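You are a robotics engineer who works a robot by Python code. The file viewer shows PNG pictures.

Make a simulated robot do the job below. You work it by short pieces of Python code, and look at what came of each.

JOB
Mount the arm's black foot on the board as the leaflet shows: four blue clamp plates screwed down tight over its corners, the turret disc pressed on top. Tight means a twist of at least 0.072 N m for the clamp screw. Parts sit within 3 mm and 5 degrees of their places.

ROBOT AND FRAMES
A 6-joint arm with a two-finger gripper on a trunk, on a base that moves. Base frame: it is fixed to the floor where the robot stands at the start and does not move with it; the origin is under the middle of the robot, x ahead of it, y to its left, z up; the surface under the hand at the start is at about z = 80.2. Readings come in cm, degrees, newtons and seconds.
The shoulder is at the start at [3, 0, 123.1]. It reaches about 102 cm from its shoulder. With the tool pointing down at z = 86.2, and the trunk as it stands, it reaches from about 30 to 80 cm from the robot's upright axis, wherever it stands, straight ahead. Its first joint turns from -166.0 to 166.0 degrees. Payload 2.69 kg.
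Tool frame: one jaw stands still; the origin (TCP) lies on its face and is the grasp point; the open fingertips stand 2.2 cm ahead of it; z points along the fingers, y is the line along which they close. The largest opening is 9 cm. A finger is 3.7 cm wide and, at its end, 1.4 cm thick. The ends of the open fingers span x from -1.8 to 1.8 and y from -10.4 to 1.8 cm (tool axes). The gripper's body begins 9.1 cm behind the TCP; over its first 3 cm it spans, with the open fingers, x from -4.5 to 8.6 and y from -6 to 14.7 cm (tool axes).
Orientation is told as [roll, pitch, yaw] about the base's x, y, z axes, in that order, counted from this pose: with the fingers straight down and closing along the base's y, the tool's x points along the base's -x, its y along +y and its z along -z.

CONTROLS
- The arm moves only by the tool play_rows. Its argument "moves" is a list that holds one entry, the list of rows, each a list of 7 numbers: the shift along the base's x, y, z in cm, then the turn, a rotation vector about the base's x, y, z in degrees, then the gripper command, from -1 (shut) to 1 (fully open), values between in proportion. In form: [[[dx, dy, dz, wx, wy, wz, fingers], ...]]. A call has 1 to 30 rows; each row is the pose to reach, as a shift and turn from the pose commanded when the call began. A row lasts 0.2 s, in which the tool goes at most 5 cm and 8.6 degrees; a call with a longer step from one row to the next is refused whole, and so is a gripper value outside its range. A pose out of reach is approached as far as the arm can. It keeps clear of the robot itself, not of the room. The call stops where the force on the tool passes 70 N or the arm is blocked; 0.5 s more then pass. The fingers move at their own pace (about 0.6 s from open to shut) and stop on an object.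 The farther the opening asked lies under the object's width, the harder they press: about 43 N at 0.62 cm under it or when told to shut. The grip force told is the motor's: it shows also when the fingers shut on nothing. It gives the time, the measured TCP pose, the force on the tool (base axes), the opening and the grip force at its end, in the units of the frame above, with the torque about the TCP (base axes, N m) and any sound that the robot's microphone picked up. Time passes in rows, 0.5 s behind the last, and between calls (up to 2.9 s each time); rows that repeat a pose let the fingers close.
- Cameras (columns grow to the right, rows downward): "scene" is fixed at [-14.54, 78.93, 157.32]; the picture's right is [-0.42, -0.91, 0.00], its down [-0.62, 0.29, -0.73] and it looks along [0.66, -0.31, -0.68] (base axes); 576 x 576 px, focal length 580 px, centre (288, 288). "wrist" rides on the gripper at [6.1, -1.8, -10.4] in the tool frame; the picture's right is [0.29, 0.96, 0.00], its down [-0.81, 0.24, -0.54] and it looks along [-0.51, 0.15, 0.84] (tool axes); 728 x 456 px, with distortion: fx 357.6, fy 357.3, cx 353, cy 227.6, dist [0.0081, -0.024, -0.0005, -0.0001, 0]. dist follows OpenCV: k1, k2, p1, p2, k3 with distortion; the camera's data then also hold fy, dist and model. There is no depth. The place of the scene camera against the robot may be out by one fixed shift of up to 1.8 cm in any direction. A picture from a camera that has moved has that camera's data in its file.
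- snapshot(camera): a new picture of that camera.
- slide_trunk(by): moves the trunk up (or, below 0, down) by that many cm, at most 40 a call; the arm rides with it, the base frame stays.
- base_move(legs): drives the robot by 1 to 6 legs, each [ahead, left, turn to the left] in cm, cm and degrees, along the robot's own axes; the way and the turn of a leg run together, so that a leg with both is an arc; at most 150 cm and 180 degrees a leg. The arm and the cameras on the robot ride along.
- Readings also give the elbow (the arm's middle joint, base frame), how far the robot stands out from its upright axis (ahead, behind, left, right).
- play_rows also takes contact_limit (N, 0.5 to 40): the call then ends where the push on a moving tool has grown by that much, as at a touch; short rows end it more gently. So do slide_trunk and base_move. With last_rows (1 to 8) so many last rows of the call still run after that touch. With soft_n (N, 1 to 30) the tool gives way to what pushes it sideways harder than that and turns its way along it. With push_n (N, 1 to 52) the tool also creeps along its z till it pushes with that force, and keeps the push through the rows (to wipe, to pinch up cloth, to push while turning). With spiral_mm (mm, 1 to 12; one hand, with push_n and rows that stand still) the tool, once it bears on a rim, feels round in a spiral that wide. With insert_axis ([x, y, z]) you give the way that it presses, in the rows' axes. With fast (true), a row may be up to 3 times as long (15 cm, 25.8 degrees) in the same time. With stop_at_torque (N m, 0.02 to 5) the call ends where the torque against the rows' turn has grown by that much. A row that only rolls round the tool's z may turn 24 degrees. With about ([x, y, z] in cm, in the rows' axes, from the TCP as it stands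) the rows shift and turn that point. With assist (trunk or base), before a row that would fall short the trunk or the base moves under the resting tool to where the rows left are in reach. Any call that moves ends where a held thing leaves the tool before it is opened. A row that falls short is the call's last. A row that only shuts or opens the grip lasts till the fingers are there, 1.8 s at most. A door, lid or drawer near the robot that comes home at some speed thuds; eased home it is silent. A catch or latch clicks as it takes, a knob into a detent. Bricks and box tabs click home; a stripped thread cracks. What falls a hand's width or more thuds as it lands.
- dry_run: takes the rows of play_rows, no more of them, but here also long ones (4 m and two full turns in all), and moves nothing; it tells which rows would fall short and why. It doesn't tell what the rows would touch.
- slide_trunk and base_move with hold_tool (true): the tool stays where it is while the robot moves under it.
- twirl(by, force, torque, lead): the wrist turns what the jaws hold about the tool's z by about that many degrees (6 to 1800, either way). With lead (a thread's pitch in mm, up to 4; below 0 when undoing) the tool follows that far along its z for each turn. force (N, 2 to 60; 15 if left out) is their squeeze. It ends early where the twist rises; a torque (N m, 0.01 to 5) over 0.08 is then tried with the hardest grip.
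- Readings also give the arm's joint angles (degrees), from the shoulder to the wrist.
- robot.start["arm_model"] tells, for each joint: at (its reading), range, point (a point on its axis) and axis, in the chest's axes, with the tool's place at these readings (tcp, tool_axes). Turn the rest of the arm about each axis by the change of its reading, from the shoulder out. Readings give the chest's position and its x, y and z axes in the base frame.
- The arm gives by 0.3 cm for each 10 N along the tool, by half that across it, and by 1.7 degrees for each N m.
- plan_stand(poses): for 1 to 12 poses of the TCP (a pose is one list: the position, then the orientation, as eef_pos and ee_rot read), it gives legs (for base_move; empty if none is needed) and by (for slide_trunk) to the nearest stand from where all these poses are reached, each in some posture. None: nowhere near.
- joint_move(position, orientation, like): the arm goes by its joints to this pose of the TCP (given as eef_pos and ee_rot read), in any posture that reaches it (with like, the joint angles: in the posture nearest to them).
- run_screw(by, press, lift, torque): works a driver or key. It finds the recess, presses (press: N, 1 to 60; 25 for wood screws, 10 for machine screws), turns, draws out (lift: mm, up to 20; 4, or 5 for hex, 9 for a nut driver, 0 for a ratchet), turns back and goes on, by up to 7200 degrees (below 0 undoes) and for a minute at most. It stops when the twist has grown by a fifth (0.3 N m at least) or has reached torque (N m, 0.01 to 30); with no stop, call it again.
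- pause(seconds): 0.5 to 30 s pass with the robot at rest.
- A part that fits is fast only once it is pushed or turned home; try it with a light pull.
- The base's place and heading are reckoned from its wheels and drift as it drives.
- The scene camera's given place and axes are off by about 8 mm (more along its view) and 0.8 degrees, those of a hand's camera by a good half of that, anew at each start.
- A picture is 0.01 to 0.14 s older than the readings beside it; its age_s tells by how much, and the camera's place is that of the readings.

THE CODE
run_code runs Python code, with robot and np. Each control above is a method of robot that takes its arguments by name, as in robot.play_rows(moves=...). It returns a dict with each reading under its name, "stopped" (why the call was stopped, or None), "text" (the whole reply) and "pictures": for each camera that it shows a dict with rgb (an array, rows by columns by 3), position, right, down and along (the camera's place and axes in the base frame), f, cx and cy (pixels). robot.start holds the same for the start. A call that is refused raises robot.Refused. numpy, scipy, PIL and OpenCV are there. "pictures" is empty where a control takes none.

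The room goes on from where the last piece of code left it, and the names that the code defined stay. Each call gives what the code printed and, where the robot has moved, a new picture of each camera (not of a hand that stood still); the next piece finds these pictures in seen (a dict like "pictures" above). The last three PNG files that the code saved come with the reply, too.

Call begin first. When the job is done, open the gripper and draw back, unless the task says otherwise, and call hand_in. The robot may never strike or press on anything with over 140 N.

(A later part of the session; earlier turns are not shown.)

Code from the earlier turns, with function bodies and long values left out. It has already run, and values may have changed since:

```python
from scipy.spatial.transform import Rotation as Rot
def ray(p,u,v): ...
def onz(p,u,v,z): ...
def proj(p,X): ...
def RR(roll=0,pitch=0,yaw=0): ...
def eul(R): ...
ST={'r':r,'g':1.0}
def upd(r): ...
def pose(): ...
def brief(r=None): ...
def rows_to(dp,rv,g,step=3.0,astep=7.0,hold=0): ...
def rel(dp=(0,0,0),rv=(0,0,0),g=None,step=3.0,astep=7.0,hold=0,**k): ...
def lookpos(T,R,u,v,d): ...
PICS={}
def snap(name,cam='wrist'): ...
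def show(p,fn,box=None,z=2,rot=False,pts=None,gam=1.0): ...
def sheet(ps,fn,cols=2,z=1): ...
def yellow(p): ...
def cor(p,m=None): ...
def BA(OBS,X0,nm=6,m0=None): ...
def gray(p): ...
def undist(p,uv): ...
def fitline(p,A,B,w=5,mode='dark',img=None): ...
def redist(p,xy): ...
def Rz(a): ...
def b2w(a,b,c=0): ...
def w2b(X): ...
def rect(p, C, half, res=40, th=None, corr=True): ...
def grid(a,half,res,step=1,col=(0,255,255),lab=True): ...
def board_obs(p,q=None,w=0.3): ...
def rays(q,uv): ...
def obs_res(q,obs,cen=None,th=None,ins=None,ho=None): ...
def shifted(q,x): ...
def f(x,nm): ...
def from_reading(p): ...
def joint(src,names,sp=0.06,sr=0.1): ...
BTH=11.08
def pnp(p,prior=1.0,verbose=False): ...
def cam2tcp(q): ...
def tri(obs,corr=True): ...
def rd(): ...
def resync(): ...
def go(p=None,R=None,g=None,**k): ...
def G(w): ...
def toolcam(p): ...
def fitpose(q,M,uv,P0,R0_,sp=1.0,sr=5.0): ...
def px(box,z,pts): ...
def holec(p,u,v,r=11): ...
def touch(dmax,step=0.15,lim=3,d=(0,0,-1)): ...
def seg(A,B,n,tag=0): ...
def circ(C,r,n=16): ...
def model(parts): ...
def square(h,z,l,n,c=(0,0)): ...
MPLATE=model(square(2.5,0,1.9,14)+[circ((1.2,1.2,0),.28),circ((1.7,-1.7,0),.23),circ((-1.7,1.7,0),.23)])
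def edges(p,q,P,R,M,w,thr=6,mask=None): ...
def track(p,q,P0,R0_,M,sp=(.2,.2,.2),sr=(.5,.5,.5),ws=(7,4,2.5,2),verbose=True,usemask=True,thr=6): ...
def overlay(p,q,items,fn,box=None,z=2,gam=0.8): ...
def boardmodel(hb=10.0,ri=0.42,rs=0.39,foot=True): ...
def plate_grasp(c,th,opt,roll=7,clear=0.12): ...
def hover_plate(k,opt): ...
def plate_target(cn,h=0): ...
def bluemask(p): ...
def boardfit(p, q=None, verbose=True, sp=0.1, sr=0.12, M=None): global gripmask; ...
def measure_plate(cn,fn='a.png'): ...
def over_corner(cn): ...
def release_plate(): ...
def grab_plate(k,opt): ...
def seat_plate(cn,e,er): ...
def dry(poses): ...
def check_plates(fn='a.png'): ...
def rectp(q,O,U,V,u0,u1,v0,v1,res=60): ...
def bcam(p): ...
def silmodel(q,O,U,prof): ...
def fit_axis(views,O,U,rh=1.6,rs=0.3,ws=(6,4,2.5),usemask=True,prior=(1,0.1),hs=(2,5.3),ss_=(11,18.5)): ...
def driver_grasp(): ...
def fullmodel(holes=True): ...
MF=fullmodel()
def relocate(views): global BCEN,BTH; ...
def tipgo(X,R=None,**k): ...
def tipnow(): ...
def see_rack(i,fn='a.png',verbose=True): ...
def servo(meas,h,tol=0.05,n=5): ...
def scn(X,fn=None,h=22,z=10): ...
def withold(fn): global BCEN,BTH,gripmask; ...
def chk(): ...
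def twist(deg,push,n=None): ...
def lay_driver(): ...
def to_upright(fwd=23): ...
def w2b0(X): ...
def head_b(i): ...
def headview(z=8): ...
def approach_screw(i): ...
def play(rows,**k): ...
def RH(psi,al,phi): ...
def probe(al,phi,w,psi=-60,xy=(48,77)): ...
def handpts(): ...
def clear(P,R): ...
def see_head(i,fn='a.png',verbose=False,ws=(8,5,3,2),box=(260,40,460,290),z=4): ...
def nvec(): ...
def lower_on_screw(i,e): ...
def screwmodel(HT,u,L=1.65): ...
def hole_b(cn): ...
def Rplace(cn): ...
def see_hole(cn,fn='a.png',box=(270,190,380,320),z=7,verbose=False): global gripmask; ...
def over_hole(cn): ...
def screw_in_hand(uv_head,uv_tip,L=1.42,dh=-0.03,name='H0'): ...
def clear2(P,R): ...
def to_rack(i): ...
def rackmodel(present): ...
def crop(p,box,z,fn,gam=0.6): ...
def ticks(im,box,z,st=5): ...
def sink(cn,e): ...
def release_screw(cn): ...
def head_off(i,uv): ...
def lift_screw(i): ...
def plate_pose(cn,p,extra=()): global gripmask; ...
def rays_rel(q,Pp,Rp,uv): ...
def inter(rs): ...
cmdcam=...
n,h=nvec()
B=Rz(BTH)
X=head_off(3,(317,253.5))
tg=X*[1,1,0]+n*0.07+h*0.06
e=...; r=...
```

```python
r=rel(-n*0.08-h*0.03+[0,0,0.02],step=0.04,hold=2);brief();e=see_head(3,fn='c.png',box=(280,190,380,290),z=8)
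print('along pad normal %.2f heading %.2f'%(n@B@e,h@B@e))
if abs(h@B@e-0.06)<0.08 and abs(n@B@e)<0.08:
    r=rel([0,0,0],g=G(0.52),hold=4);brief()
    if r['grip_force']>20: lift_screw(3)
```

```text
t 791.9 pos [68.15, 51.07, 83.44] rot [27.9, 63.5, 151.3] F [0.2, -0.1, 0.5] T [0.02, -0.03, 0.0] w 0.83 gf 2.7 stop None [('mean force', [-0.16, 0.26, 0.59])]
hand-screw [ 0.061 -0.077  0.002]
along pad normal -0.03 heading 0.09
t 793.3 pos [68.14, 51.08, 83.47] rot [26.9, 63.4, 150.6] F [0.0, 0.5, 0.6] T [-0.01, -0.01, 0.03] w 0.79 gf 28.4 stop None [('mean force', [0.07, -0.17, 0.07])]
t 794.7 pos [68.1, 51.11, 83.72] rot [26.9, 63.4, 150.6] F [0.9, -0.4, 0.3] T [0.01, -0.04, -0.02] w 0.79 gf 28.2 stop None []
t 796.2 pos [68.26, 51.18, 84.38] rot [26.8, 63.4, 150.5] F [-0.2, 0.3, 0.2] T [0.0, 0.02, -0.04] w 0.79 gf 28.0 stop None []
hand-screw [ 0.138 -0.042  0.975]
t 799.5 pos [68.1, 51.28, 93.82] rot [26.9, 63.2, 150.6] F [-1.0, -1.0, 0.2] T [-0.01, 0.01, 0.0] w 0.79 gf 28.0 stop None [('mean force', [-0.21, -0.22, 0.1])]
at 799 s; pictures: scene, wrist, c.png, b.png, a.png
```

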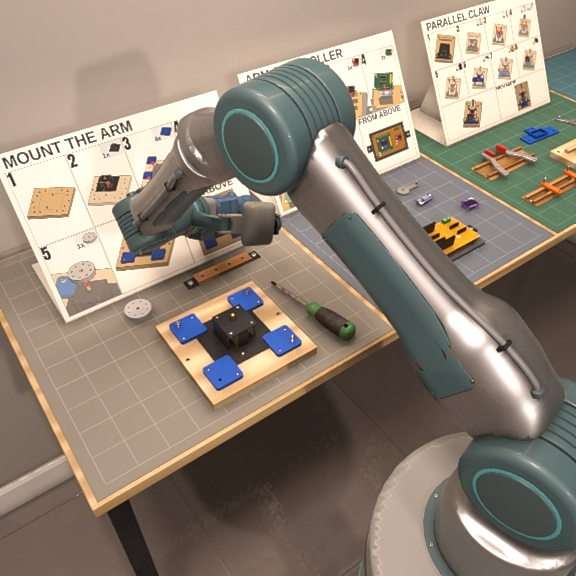

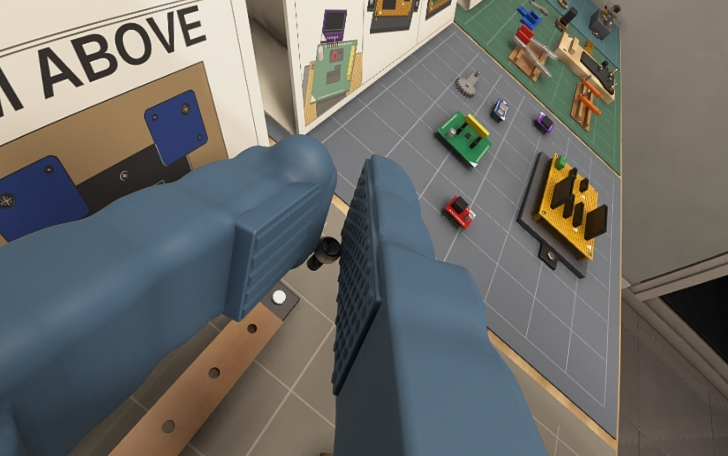

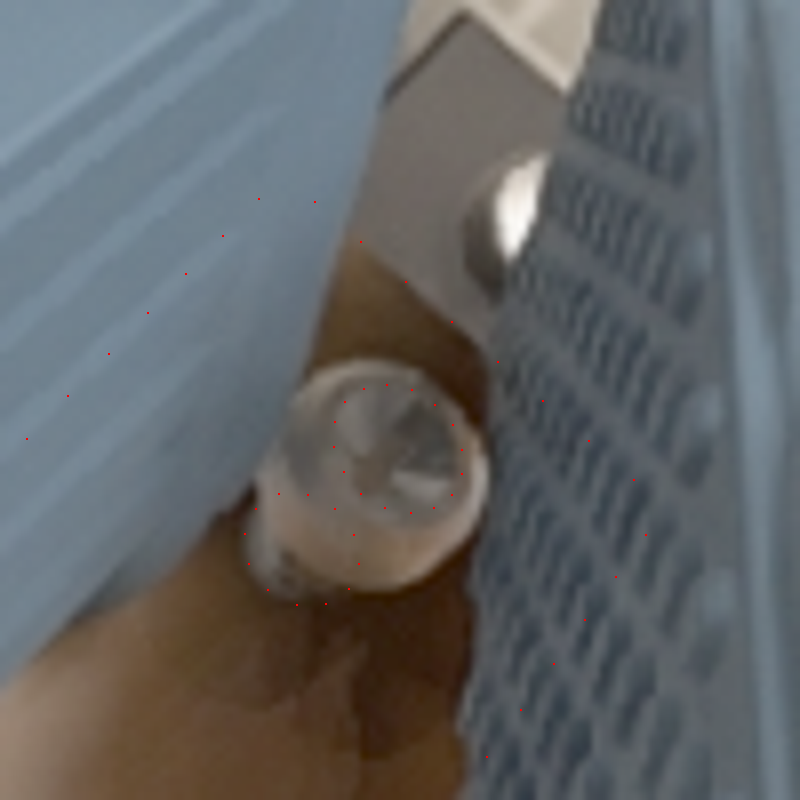

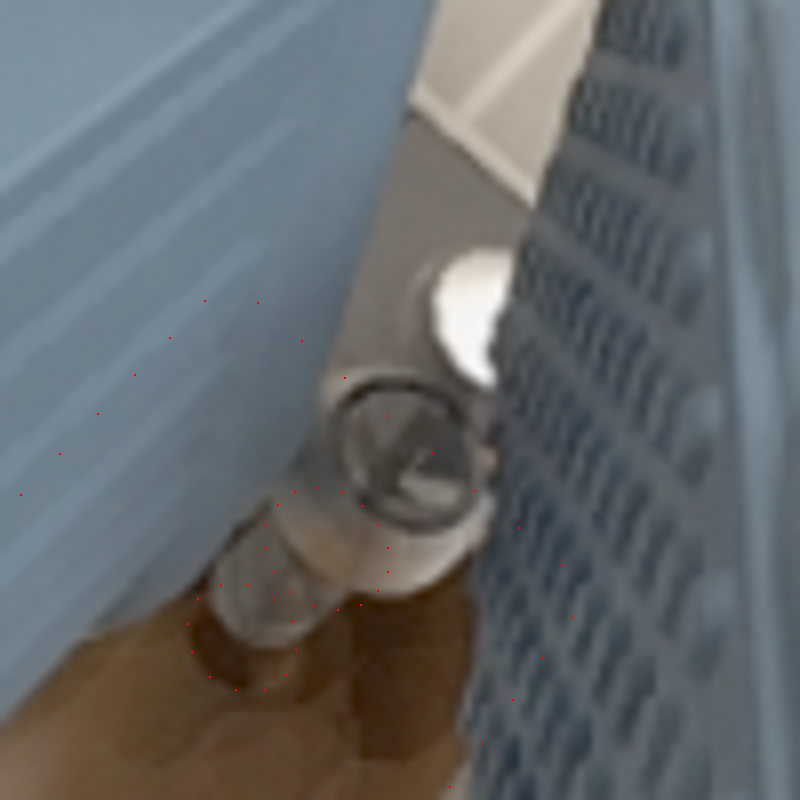

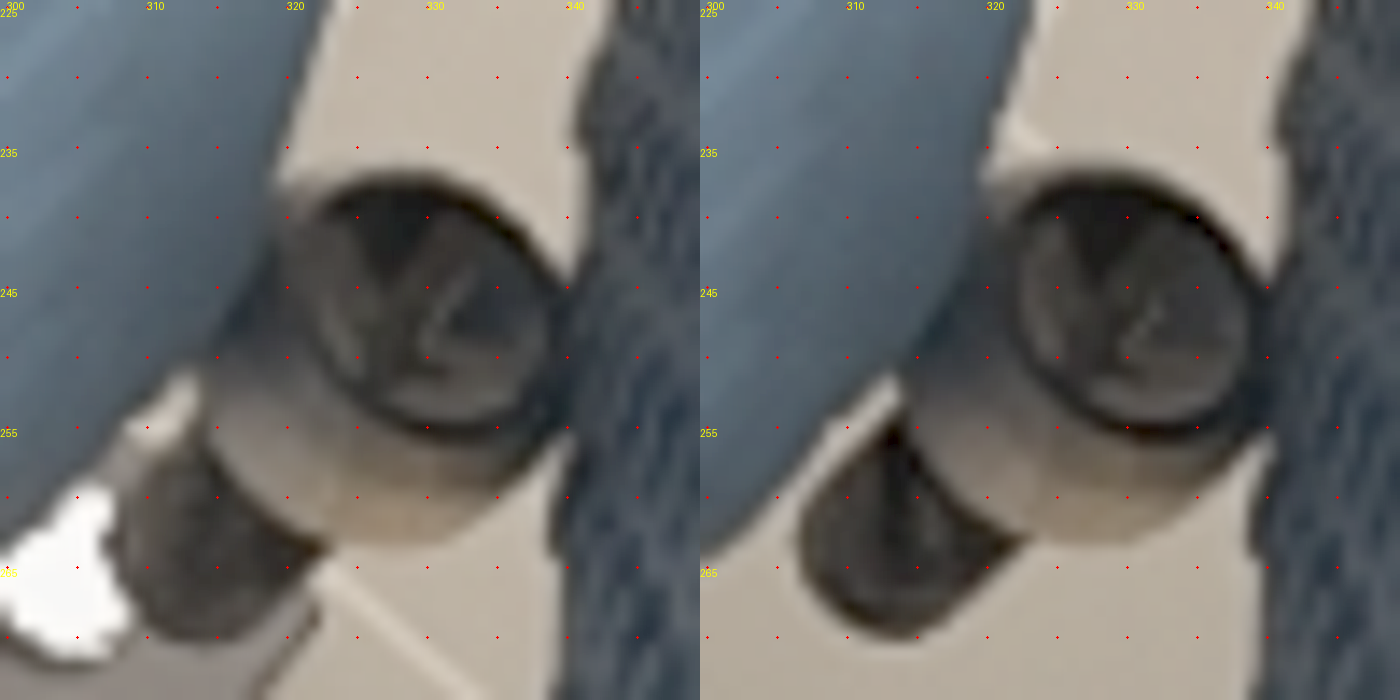

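```python
HT,TP,AXS=screw_in_hand((330.3,246.7),(313.1,264.0),dh=-0.04)
R=Rplace('NL');P=b2w(*hole_b('NL'))-R@TP;print(clear2(P-[0,0,0.5],R))
dry([(np.r_[P[:2],94],R),(P,R)])
over_hole('NL');see_hole.im.save('b.png')
e=servo(lambda:see_hole('NL'),0.3,tol=0.04,n=6)
```

```text
head [-1.227 -0.332  0.52 ] tip [-2.507 -0.665  1.036] axis in pick frame [ 2.005 -1.57 ]
leaflet 23.6 tower 7.4 board+plates 1.0 disc 18.0 driver 22.4 mat 2.9 FR 19.5 FL 10.8 NR 15.7
every row is in reach
leaflet 23.6 tower 7.4 board+plates 1.0 disc 18.0 driver 22.4 mat 2.9
t 808.3 pos [40.13, 65.47, 86.41] rot [33.3, 64.3, 156.7] F [0.8, 0.3, 0.1] T [0.0, 0.02, -0.01] w 0.79 gf 27.6 stop None []
[-44.9, 48.0, 0.0, 112.8, -59.7, 77.7, -32.3]
track n 22 med 0.28 d [-0.03  -0.053 -0.022 -0.002 -0.016  0.144] sig [0.034 0.013 0.05  0.15  0.146 0.347]
tip-hole [-0.125  0.014  1.001] n 22
tip-hole [-0.126  0.009  0.988] n 20
tip-hole [-0.045 -0.127  0.305] n 15
tip-hole [0.021 0.03  0.352] n 13
at 810 s; pictures: scene, wrist, b.png, a.png
```

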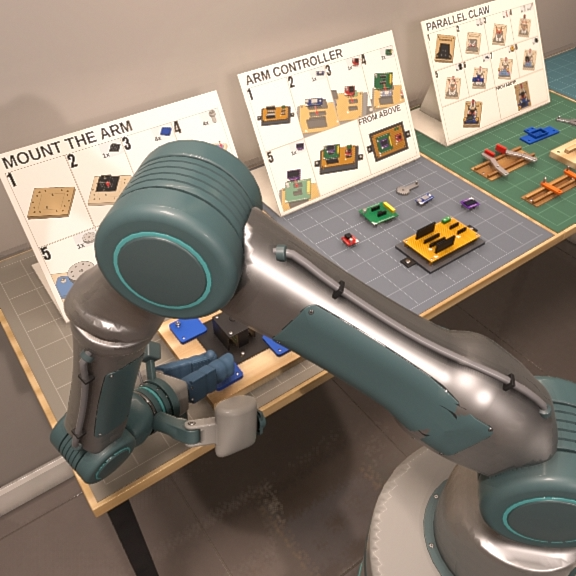

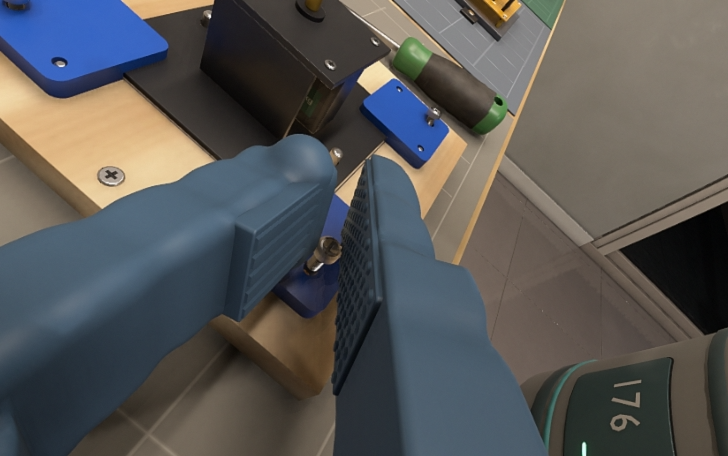

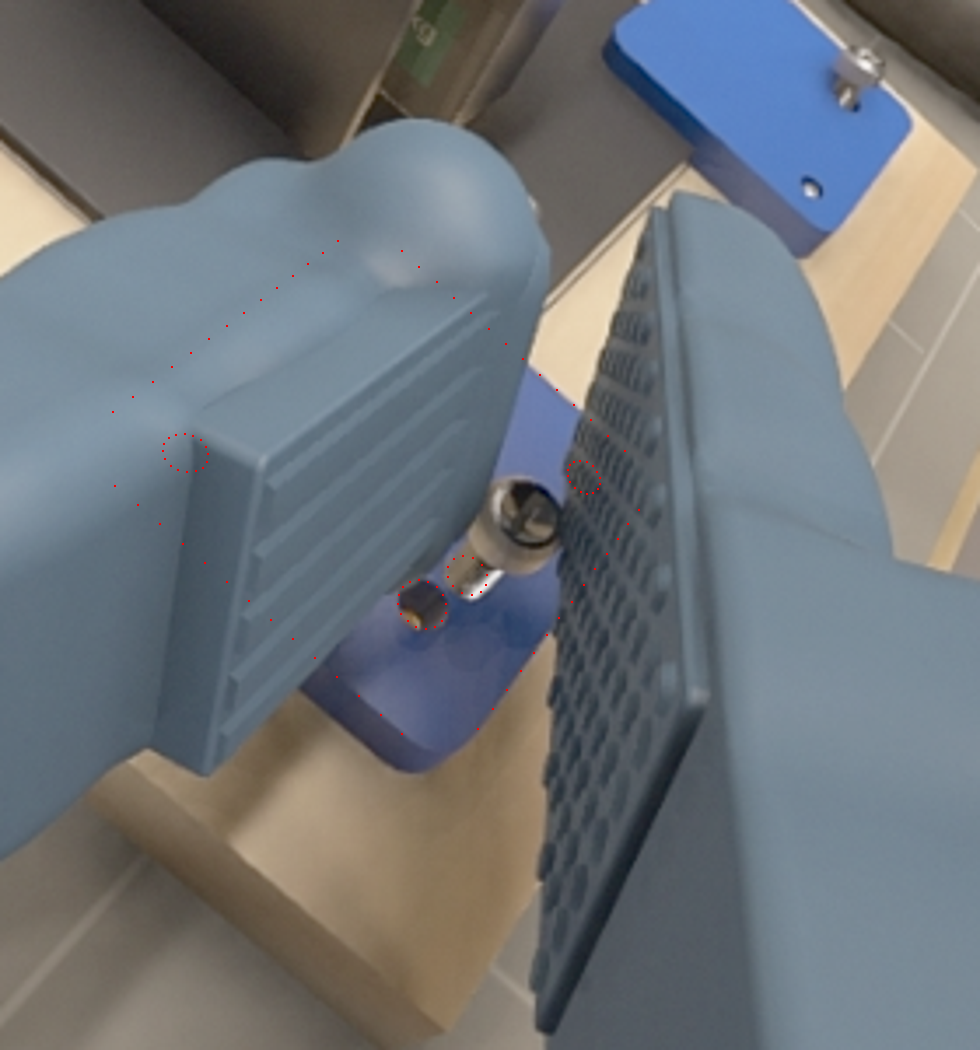

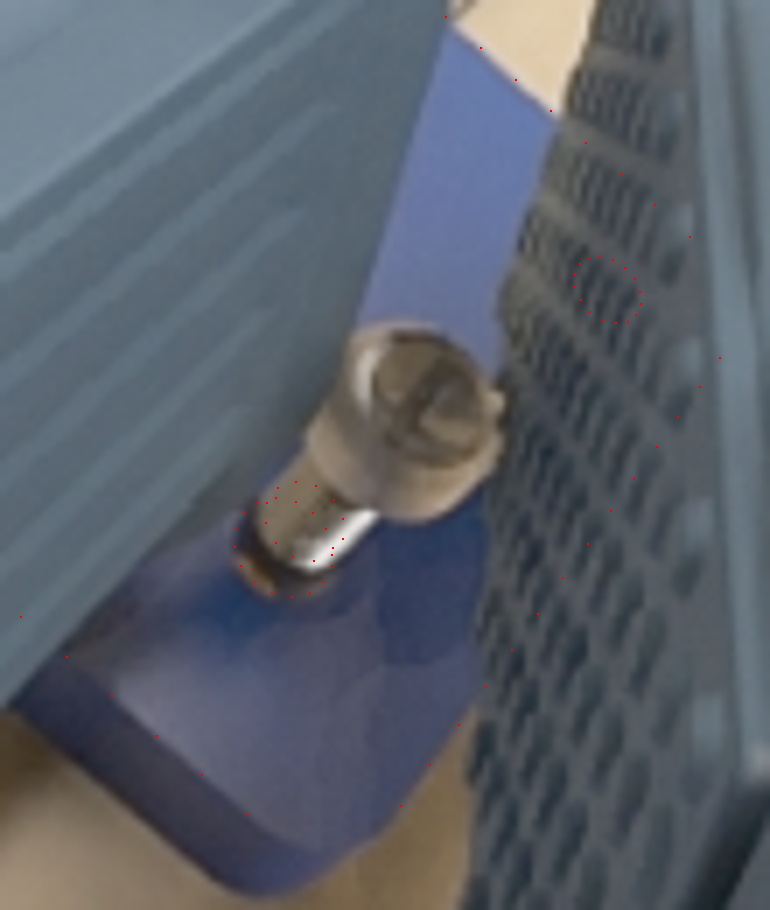

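```python
e,r=sink('NL',e)
```

```text
t 811.6 pos [40.3, 65.64, 85.56] rot [33.4, 64.3, 156.6] F [-0.2, -0.2, 0.5] T [-0.02, -0.02, 0.02] w 0.79 gf 27.7 stop None [('mean force', [-0.19, 0.09, -0.16])]
tip-hole [0.072 0.072 0.048] n 8
t 813.4 pos [40.19, 65.47, 85.37] rot [33.4, 64.3, 156.7] F [0.4, 0.1, 0.3] T [0.01, 0.02, 0.01] w 0.79 gf 27.9 stop None [('mean force', [-0.1, 0.07, 0.25])]
tip-hole [-0.008 -0.009 -0.17 ] n 8
STOP stopped in row 6: the force on the tool changed by as much as was asked; the commanded pose now lies on the row's line, as far along as the tool got
t 815.2 pos [40.26, 65.54, 85.14] rot [33.4, 64.3, 156.6] F [0.0, -1.4, 1.7] T [0.02, -0.01, 0.01] w 0.79 gf 27.9 stop stopped in row 6: the force on the tool changed by as much as was asked; the commanded pose now lies on the row's line, as far along as the tool got []
tip-hole [ 0.034  0.015 -0.374] n 8
at 815 s; pictures: scene, wrist, a.png
```

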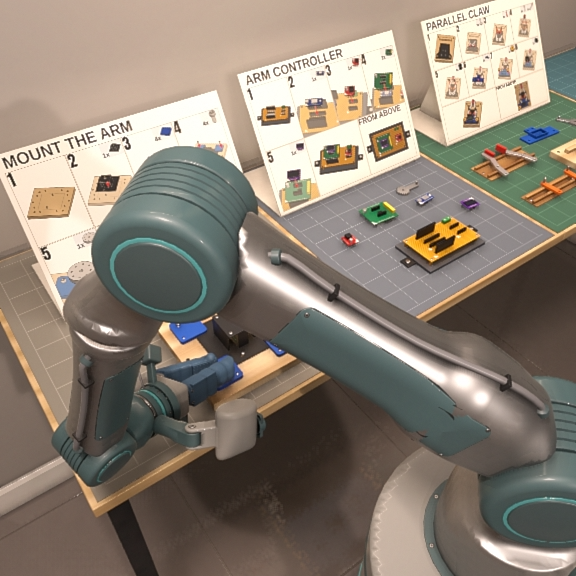

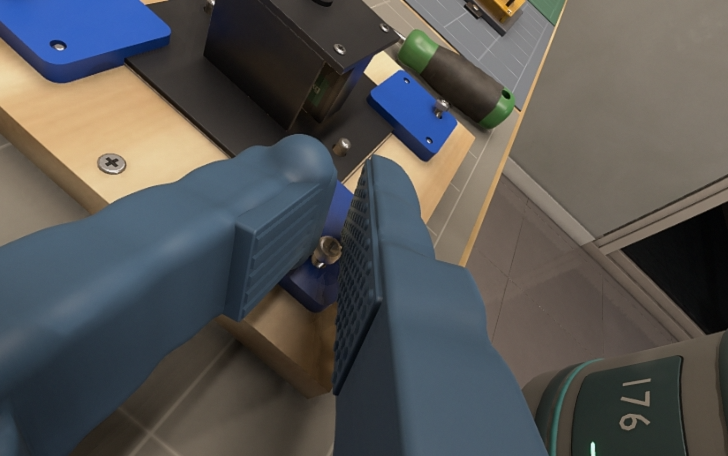

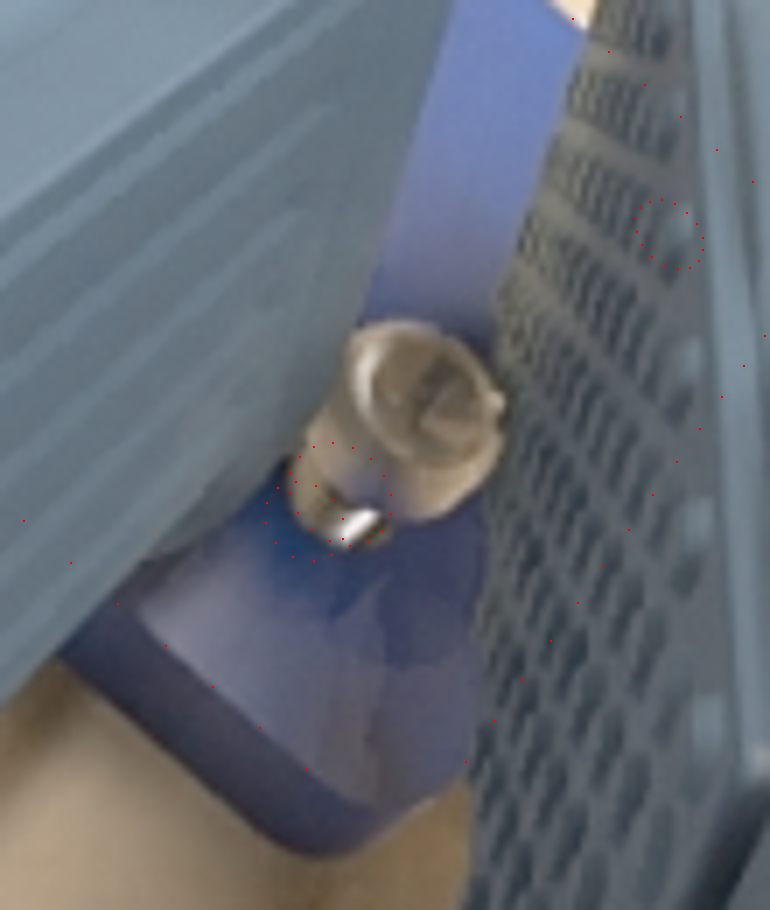

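```python
r=rel([0,0,-0.12],step=0.05,hold=2);brief();e=see_hole('NL',fn='b.png')
release_screw('NL')
```

```text
t 816.2 pos [40.27, 65.46, 85.1] rot [32.7, 64.5, 156.0] F [0.4, 2.4, 4.0] T [0.05, -0.12, 0.03] w 0.79 gf 28.2 stop None [('mean force', [1.26, 1.33, 4.57])]
tip-hole [-0.001  0.01  -0.385] n 7
t 818.0 pos [40.13, 65.58, 85.2] rot [32.4, 64.7, 155.7] F [-3.2, -1.1, 7.5] T [0.14, -0.13, 0.06] w 1.19 gf 0.0 stop None [('mean force', [-3.29, -0.11, 8.53])]
t 820.3 pos [40.39, 65.69, 86.99] rot [32.8, 64.6, 156.1] F [0.1, -0.1, -0.3] T [-0.01, 0.02, -0.04] w 1.35 gf 0.1 stop None []
t 821.8 pos [40.34, 65.49, 93.79] rot [32.8, 64.5, 156.1] F [-0.2, 0.2, 0.6] T [-0.01, 0.02, 0.0] w 1.35 gf 0.1 stop None []
at 822 s; pictures: scene, wrist, b.png, a.png
```

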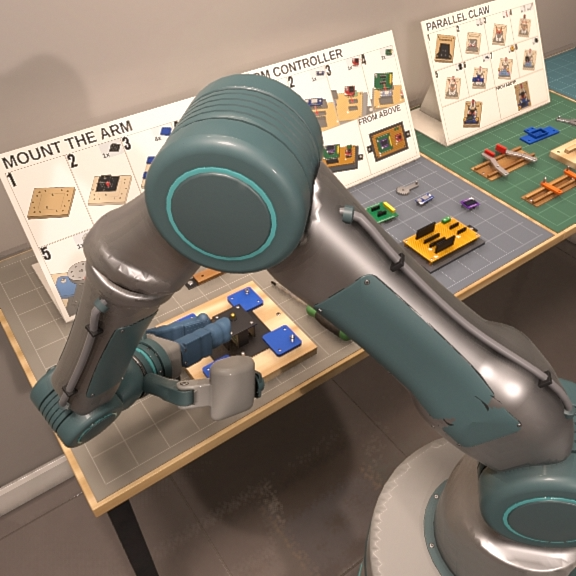

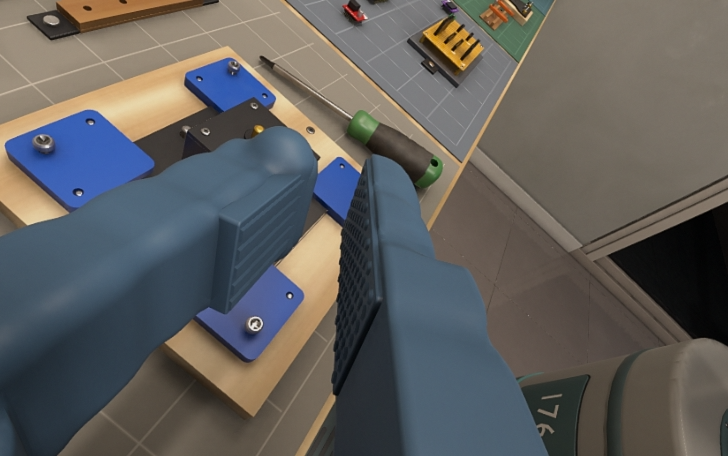

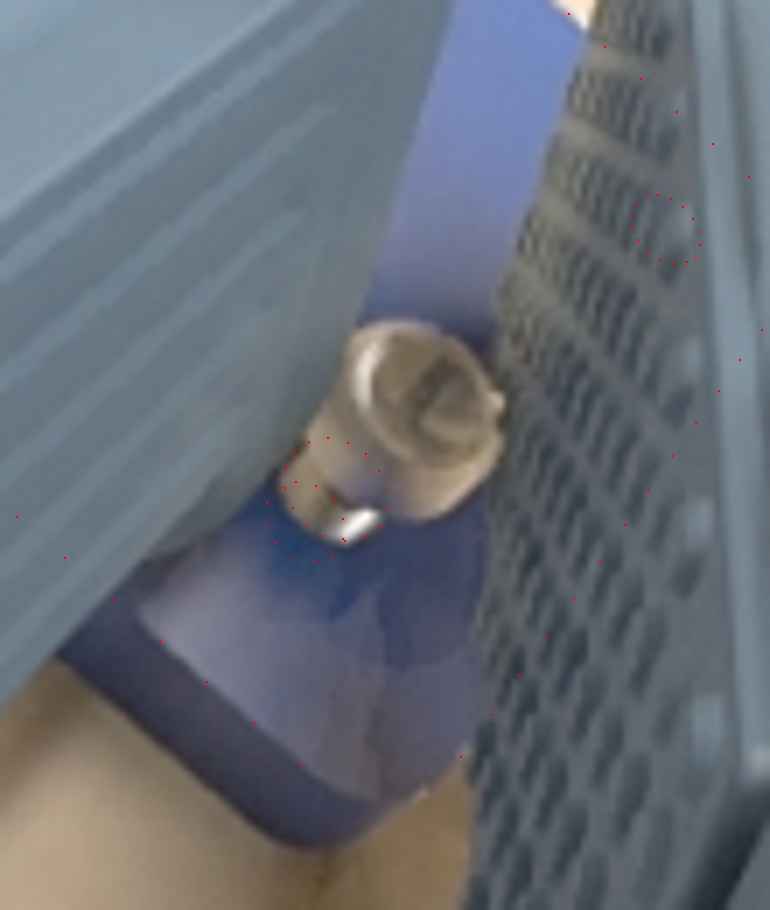

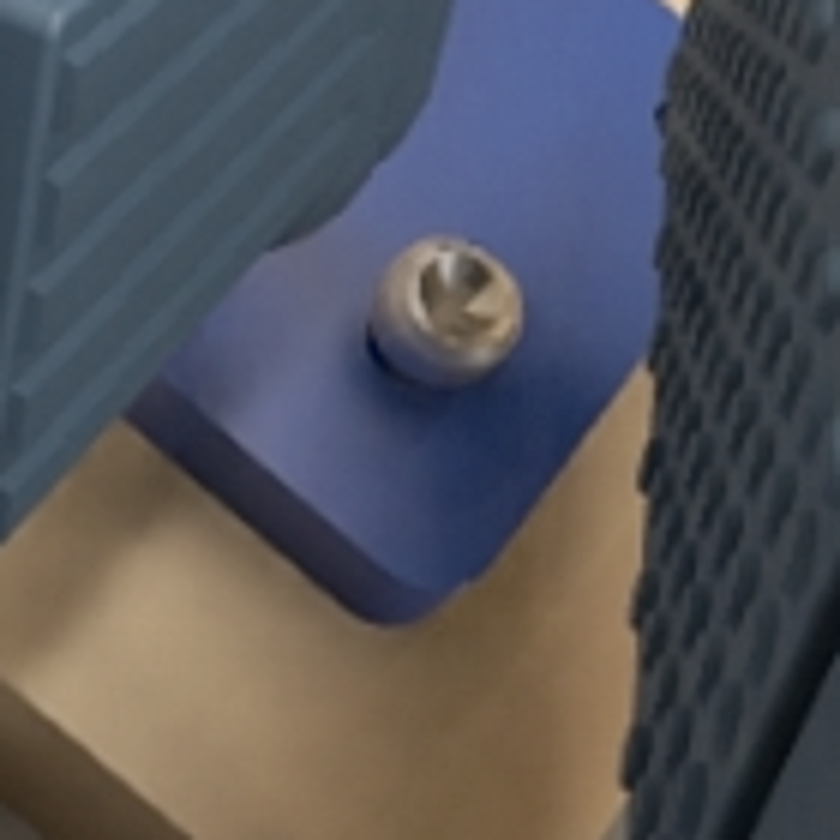

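```python
r=robot.slide_trunk(by=18);upd(r);resync();brief();print(r['joint angles'],r['chest position'])
dry([(np.array([45,58,104]),RR(0,0,110)),(np.array([45,58,104]),RR(0,0,11))])
```

```text
t 824.6 pos [40.22, 65.52, 111.78] rot [32.8, 64.6, 156.1] F [-0.4, -0.1, -0.5] T [0.01, 0.0, 0.01] w 1.35 gf 0.1 stop None []
[-44.9, 38.8, 0.0, 114.6, -58.8, 81.5, -38.5] [-1.65, 43.93, 122.99]
every row is in reach
at 825 s; pictures: scene, wrist
```

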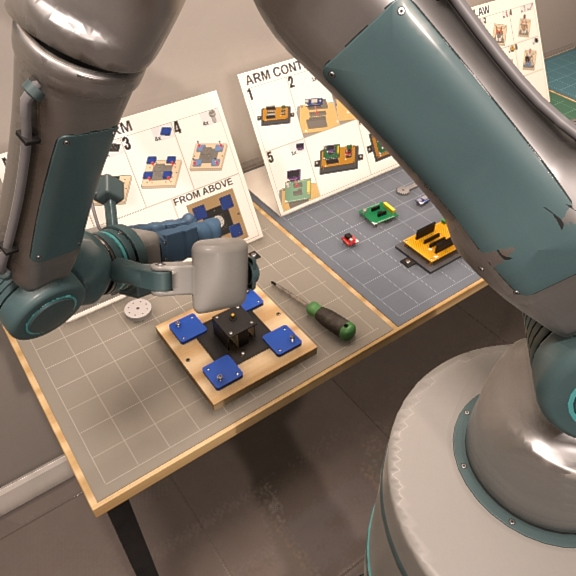

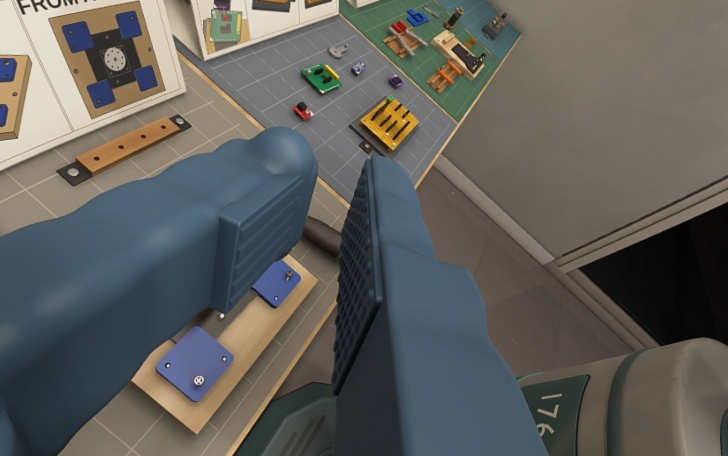

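```python
r=go([45,58,106],RR(0,0,110),step=2,astep=5);print(r['joint angles'])
r=go([45,58,104],RR(0,0,11),g=1,step=2,astep=7);print(r['joint angles'])
R=RR(0,0,BTH);P=lookpos(b2w(0,0,0.8),R,235,170,30);print(P)
r=go(P,R,step=2,hold=2);brief();check_plates()
```

```text
[-6.6, 25.0, 0.0, 119.4, 0.3, 35.3, -93.0]
[-6.8, 27.4, 0.0, 119.8, 0.1, 32.9, 6.6]
[39.879 65.788 98.495]
t 833.4 pos [39.94, 65.74, 98.58] rot [0.0, 0.2, 11.0] F [-0.1, 0.8, -0.6] T [-0.01, -0.01, -0.02] w 9.01 gf 0.0 stop None [('mean force', [0.03, 0.29, -0.21])]
track n 154 med 0.07 d [ 0.095  0.02  -0.046 -0.014 -0.038  0.088] sig [0.006 0.007 0.012 0.074 0.058 0.035]
FL 104 [0.026 0.001 0.018] [0.318 0.123 0.05 ]
NL 104 [0.049 0.025 0.03 ] [-0.019  0.186  0.023]
NR 104 [0.046 0.042 0.043] [0.368 0.171 0.008]
FR 100 [ 0.012 -0.028  0.033] [ 0.05   0.026 -0.119]
at 833 s; pictures: scene, wrist, a.png
```

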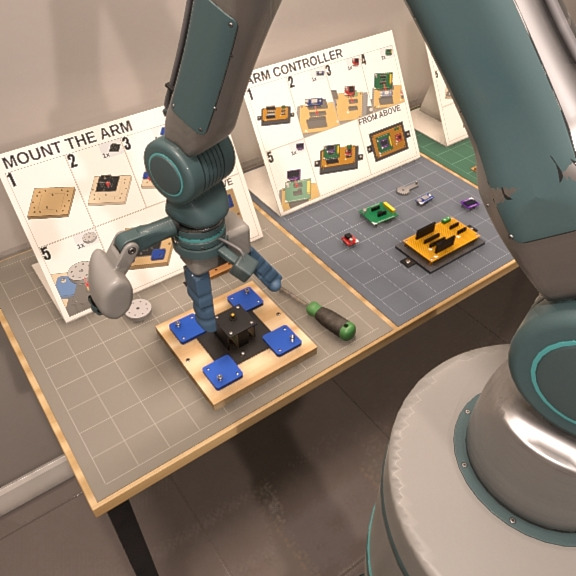

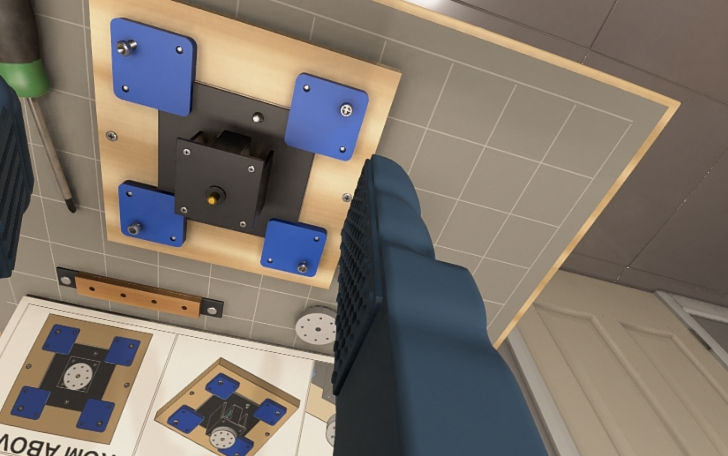

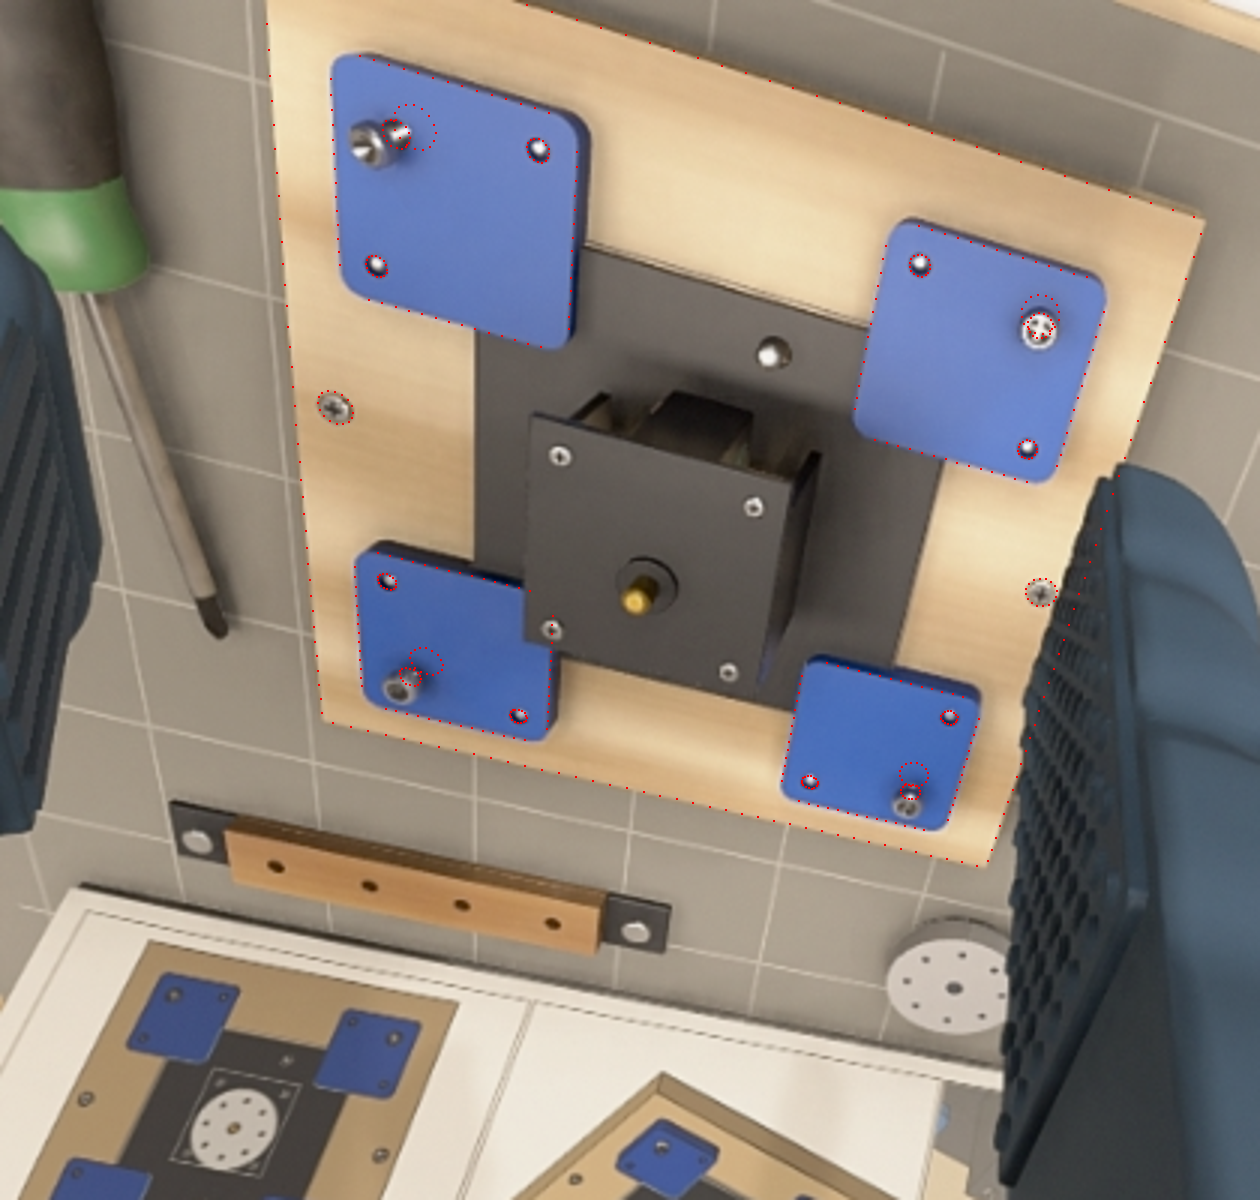

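```python
qa,Pa,Ra=plate_pose('NR',PICS['chk'],[(126,47,14)])
_cc=cmdcam;cmdcam=cor
try:qb,Pb_,Rb_=plate_pose('NR',PICS['o3'],[(256,322,16)])
finally:cmdcam=_cc
rs=[rays_rel(qa,Pa,Ra,(121.6,48.8)),rays_rel(qb,Pb_,Rb_,(258.2,317.8))]
print(inter(rs))
crop(PICS['chk'],(100,25,160,75),12,'a.png',gam=0.8)
```

```text
track n 88 med 0.44 d [-0.035 -0.031  0.026 -0.093  0.074  0.149] sig [0.014 0.025 0.053 0.144 0.147 0.197]
track n 39 med 0.10 d [-0.062  0.044  0.075  0.007  0.001 -0.005] sig [0.008 0.013 0.045 0.149 0.149 0.239]
(array([ 0.552, -0.494,  0.195]), [np.float64(0.030903975591161696), np.float64(0.030903975591160805)])
at 833 s; pictures: a.png
```

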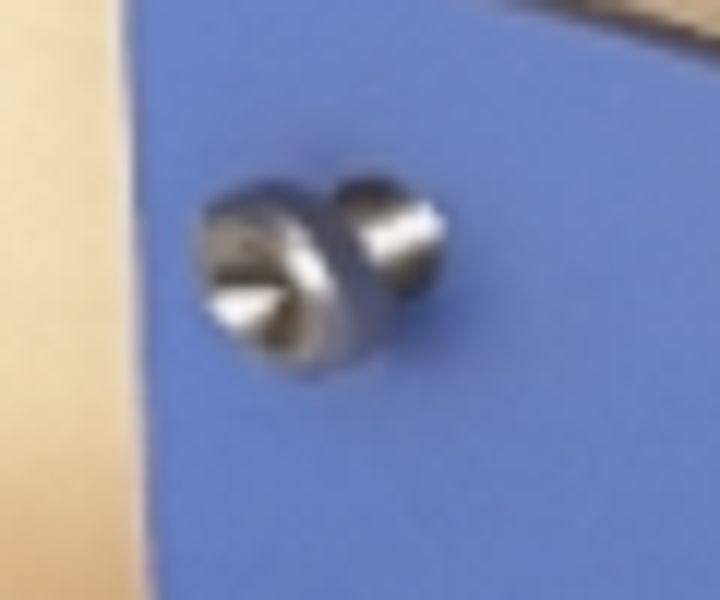

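```python
for o,d in rs:print(o+d*(0.85-o[2])/d[2])
H=b2w(*hole_b('NR'))
obs=[]
for k,yaw in enumerate((-40,-115)):
    R=RR(0,0,yaw);P=lookpos(H,R,250,200,19);print(P)
    r=go(P,R,g=G(5),step=1.5,astep=7,hold=2);brief();print(r['joint angles'])
    p=snap('n%d'%k);q,Pp,Rp=plate_pose('NR',p,[(250,200,20)]);obs.append((q,Pp,Rp))
    overlay(p,q,[(Pp,Rp,MPLATE)],'ab'[k]+'.png',(210,160,290,240),10,gam=0.7)
```

```text
[ 0.358 -0.164  0.85 ]
[ 0.503 -0.246  0.85 ]
[43.001 57.415 88.42 ]
t 836.4 pos [42.89, 57.37, 88.39] rot [-0.1, -0.5, -40.0] F [-1.0, 0.4, 0.2] T [0.01, 0.0, -0.01] w 5.02 gf 0.0 stop None [('mean force', [-0.05, -0.06, 0.04])]
[-7.2, 46.5, 0.0, 121.9, -1.7, 11.3, 59.6]
track n 85 med 0.10 d [-0.101  0.06   0.083 -0.019  0.001  0.033] sig [0.008 0.012 0.023 0.134 0.137 0.126]
[48.453 53.25  88.42 ]
t 839.4 pos [48.38, 53.33, 88.27] rot [0.0, 0.0, -115.2] F [0.4, -0.3, -0.3] T [-0.02, -0.03, 0.0] w 5.02 gf 0.1 stop None [('mean force', [0.17, -0.1, -0.07])]
[-0.3, 48.7, 0.0, 114.2, -0.2, 16.8, 126.3]
track n 67 med 0.21 d [0.011 0.007 0.157 0.047 0.12  0.296] sig [0.011 0.011 0.026 0.145 0.138 0.163]
at 839 s; pictures: scene, wrist, a.png, b.png
```

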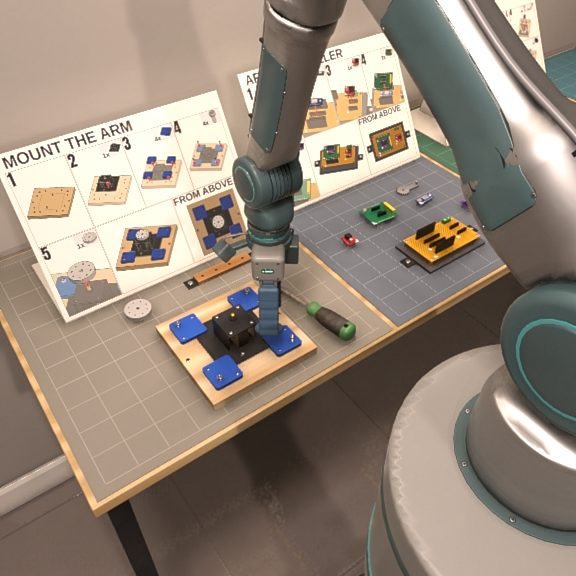

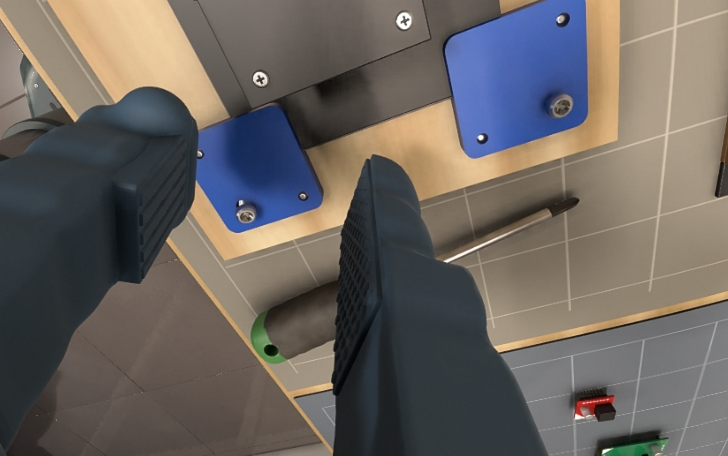

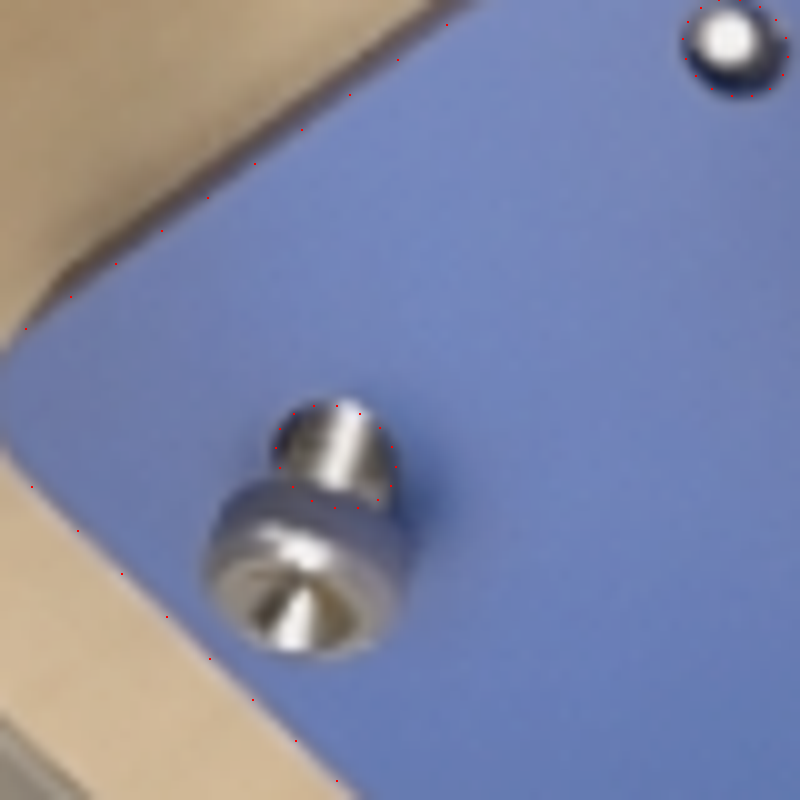

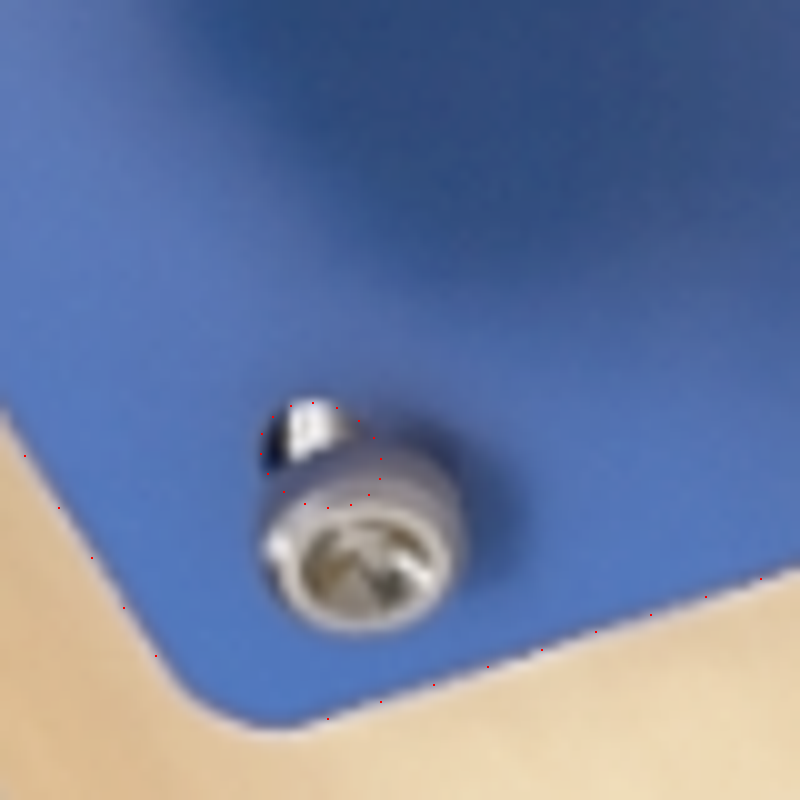

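```python
print(ST['r']['text'])
rs2=[rays_rel(*obs[0],(210+303/10-.5,160+612/10-.5)),rays_rel(*obs[1],(210+367/10-.5,160+570/10-.5))]
print(inter(rs2),inter(rs2+rs))
P0_,P1_=np.array([43.001,57.415,88.42]),np.array([48.453,53.25,88.42])
pts=np.array([[x,y,2.2] for x in np.linspace(-1.6,1.6,9) for y in (0,0.7,1.4)])
for s in np.linspace(0,1,11):
    L=np.array([w2b(P0_+(P1_-P0_)*s+RR(0,0,-40-75*s)@c) for c in pts])
    d=np.maximum(np.array([-3.1,-2.6])-L[:,:2],L[:,:2]-[2.3,2.6]).max(1).min();print(round(s,1),round(d,2),round(L[:,2].min(),2))
```

```text
time_s: 839.4
eef_pos: [48.38, 53.33, 88.27]
ee_rot: [0.0, 0.0, -115.2]
wrist_force: [0.4, -0.3, -0.3]
mean force: [0.17, -0.1, -0.07]
ft_torque: [-0.02, -0.03, 0.0]
grip_width: 5.02
grip_force: 0.1
joint angles: [-0.3, 48.7, 0.0, 114.2, -0.2, 16.8, 126.3]
elbow: [33.58, 50.54, 147.0]
joints allow a turn about the tool's z of: [40.0, -300.0]
trunk travel left (down, up): [-30.0, 24.0]
robot x, y, heading: [-1.83, 43.71, 10.8]
stands out: [65.7, 27.0, 27.0, 27.0]
chest position: [-1.36, 43.69, 123.09]
chest axes: [[0.9827, 0.185, -0.0034], [-0.185, 0.9827, 0.0], [0.0033, 0.0006, 1.0]]
(array([ 0.309, -0.264,  0.749]), [np.float64(0.022158947344139177), np.float64(0.02215894734413839)]) (array([ 0.381, -0.228,  0.81 ]), [np.float64(0.08602318731517998), np.float64(0.049924720150659616), np.float64(0.03859321347429481), np.float64(0.1280119947097976)])
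0.0 0.76 4.33
0.1 0.37 4.33
0.2 0.34 4.33
0.3 0.15 4.33
0.4 -0.16 4.33
0.5 -0.23 4.33
0.6 0.33 4.33
0.7 0.88 4.33
0.8 1.46 4.33
0.9 2.06 4.33
1.0 2.69 4.33
at 839 s; pictures: none, as the robot has not moved
```

```python
r=rel([0,0,10],step=1.5)
R=RR(0,0,-115);P=lookpos(b2w(0,0,0.8),R,235,170,30);print(P)
r=go(P,R,g=1,step=2,hold=2);brief();check_plates('b.png')
p=PICS['chk'];q=cmdcam(p);Pb,Rb=boardfit(p,q)
Pf,Rf=track(p,q,Pb,Rb,MF,sp=(.2,.2,.2),sr=(2,2,2),ws=(4,3,2),verbose=True)
print(Rb.T@(Pf-Pb),Rot.from_matrix(Rb.T@Rf).as_rotvec(degrees=True));overlay(p,q,[(Pf,Rf,MF)],'a.png',(100,40,380,320),4,gam=0.6)
print(MF[0].min(0),MF[0].max(0))
```

```text
[58.378 63.546 98.495]
t 843.4 pos [58.28, 63.74, 98.25] rot [0.2, -0.1, -115.1] F [-0.4, 0.2, 0.3] T [-0.03, 0.01, 0.04] w 9.02 gf 0.0 stop None [('mean force', [0.3, 0.57, 0.34])]
track n 156 med 0.13 d [-0.067 -0.044 -0.022  0.061  0.271 -0.037] sig [0.007 0.006 0.015 0.073 0.075 0.046]
FL 103 [0.028 0.016 0.066] [-0.006 -0.905 -0.086]
NL 103 [ 0.029  0.031 -0.044] [-0.437 -0.282  0.141]
NR 99 [0.096 0.043 0.04 ] [ 0.634 -0.606 -0.387]
FR 66 [0.067 0.013 0.139] [ 0.05  -1.016  0.064]
track n 156 med 0.13 d [-0.067 -0.044 -0.022  0.061  0.271 -0.037] sig [0.007 0.006 0.015 0.073 0.075 0.046]
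track n 355 med 0.27 d [ 0.008  0.013 -0.027 -0.176  0.089  0.182] sig [0.006 0.004 0.012 0.065 0.072 0.03 ]
[ 0.008  0.013 -0.027] [-0.176  0.089  0.182]
[-9.99 -9.99  0.  ] [9.99 9.99 0.81]
at 843 s; pictures: scene, wrist, b.png, a.png
```

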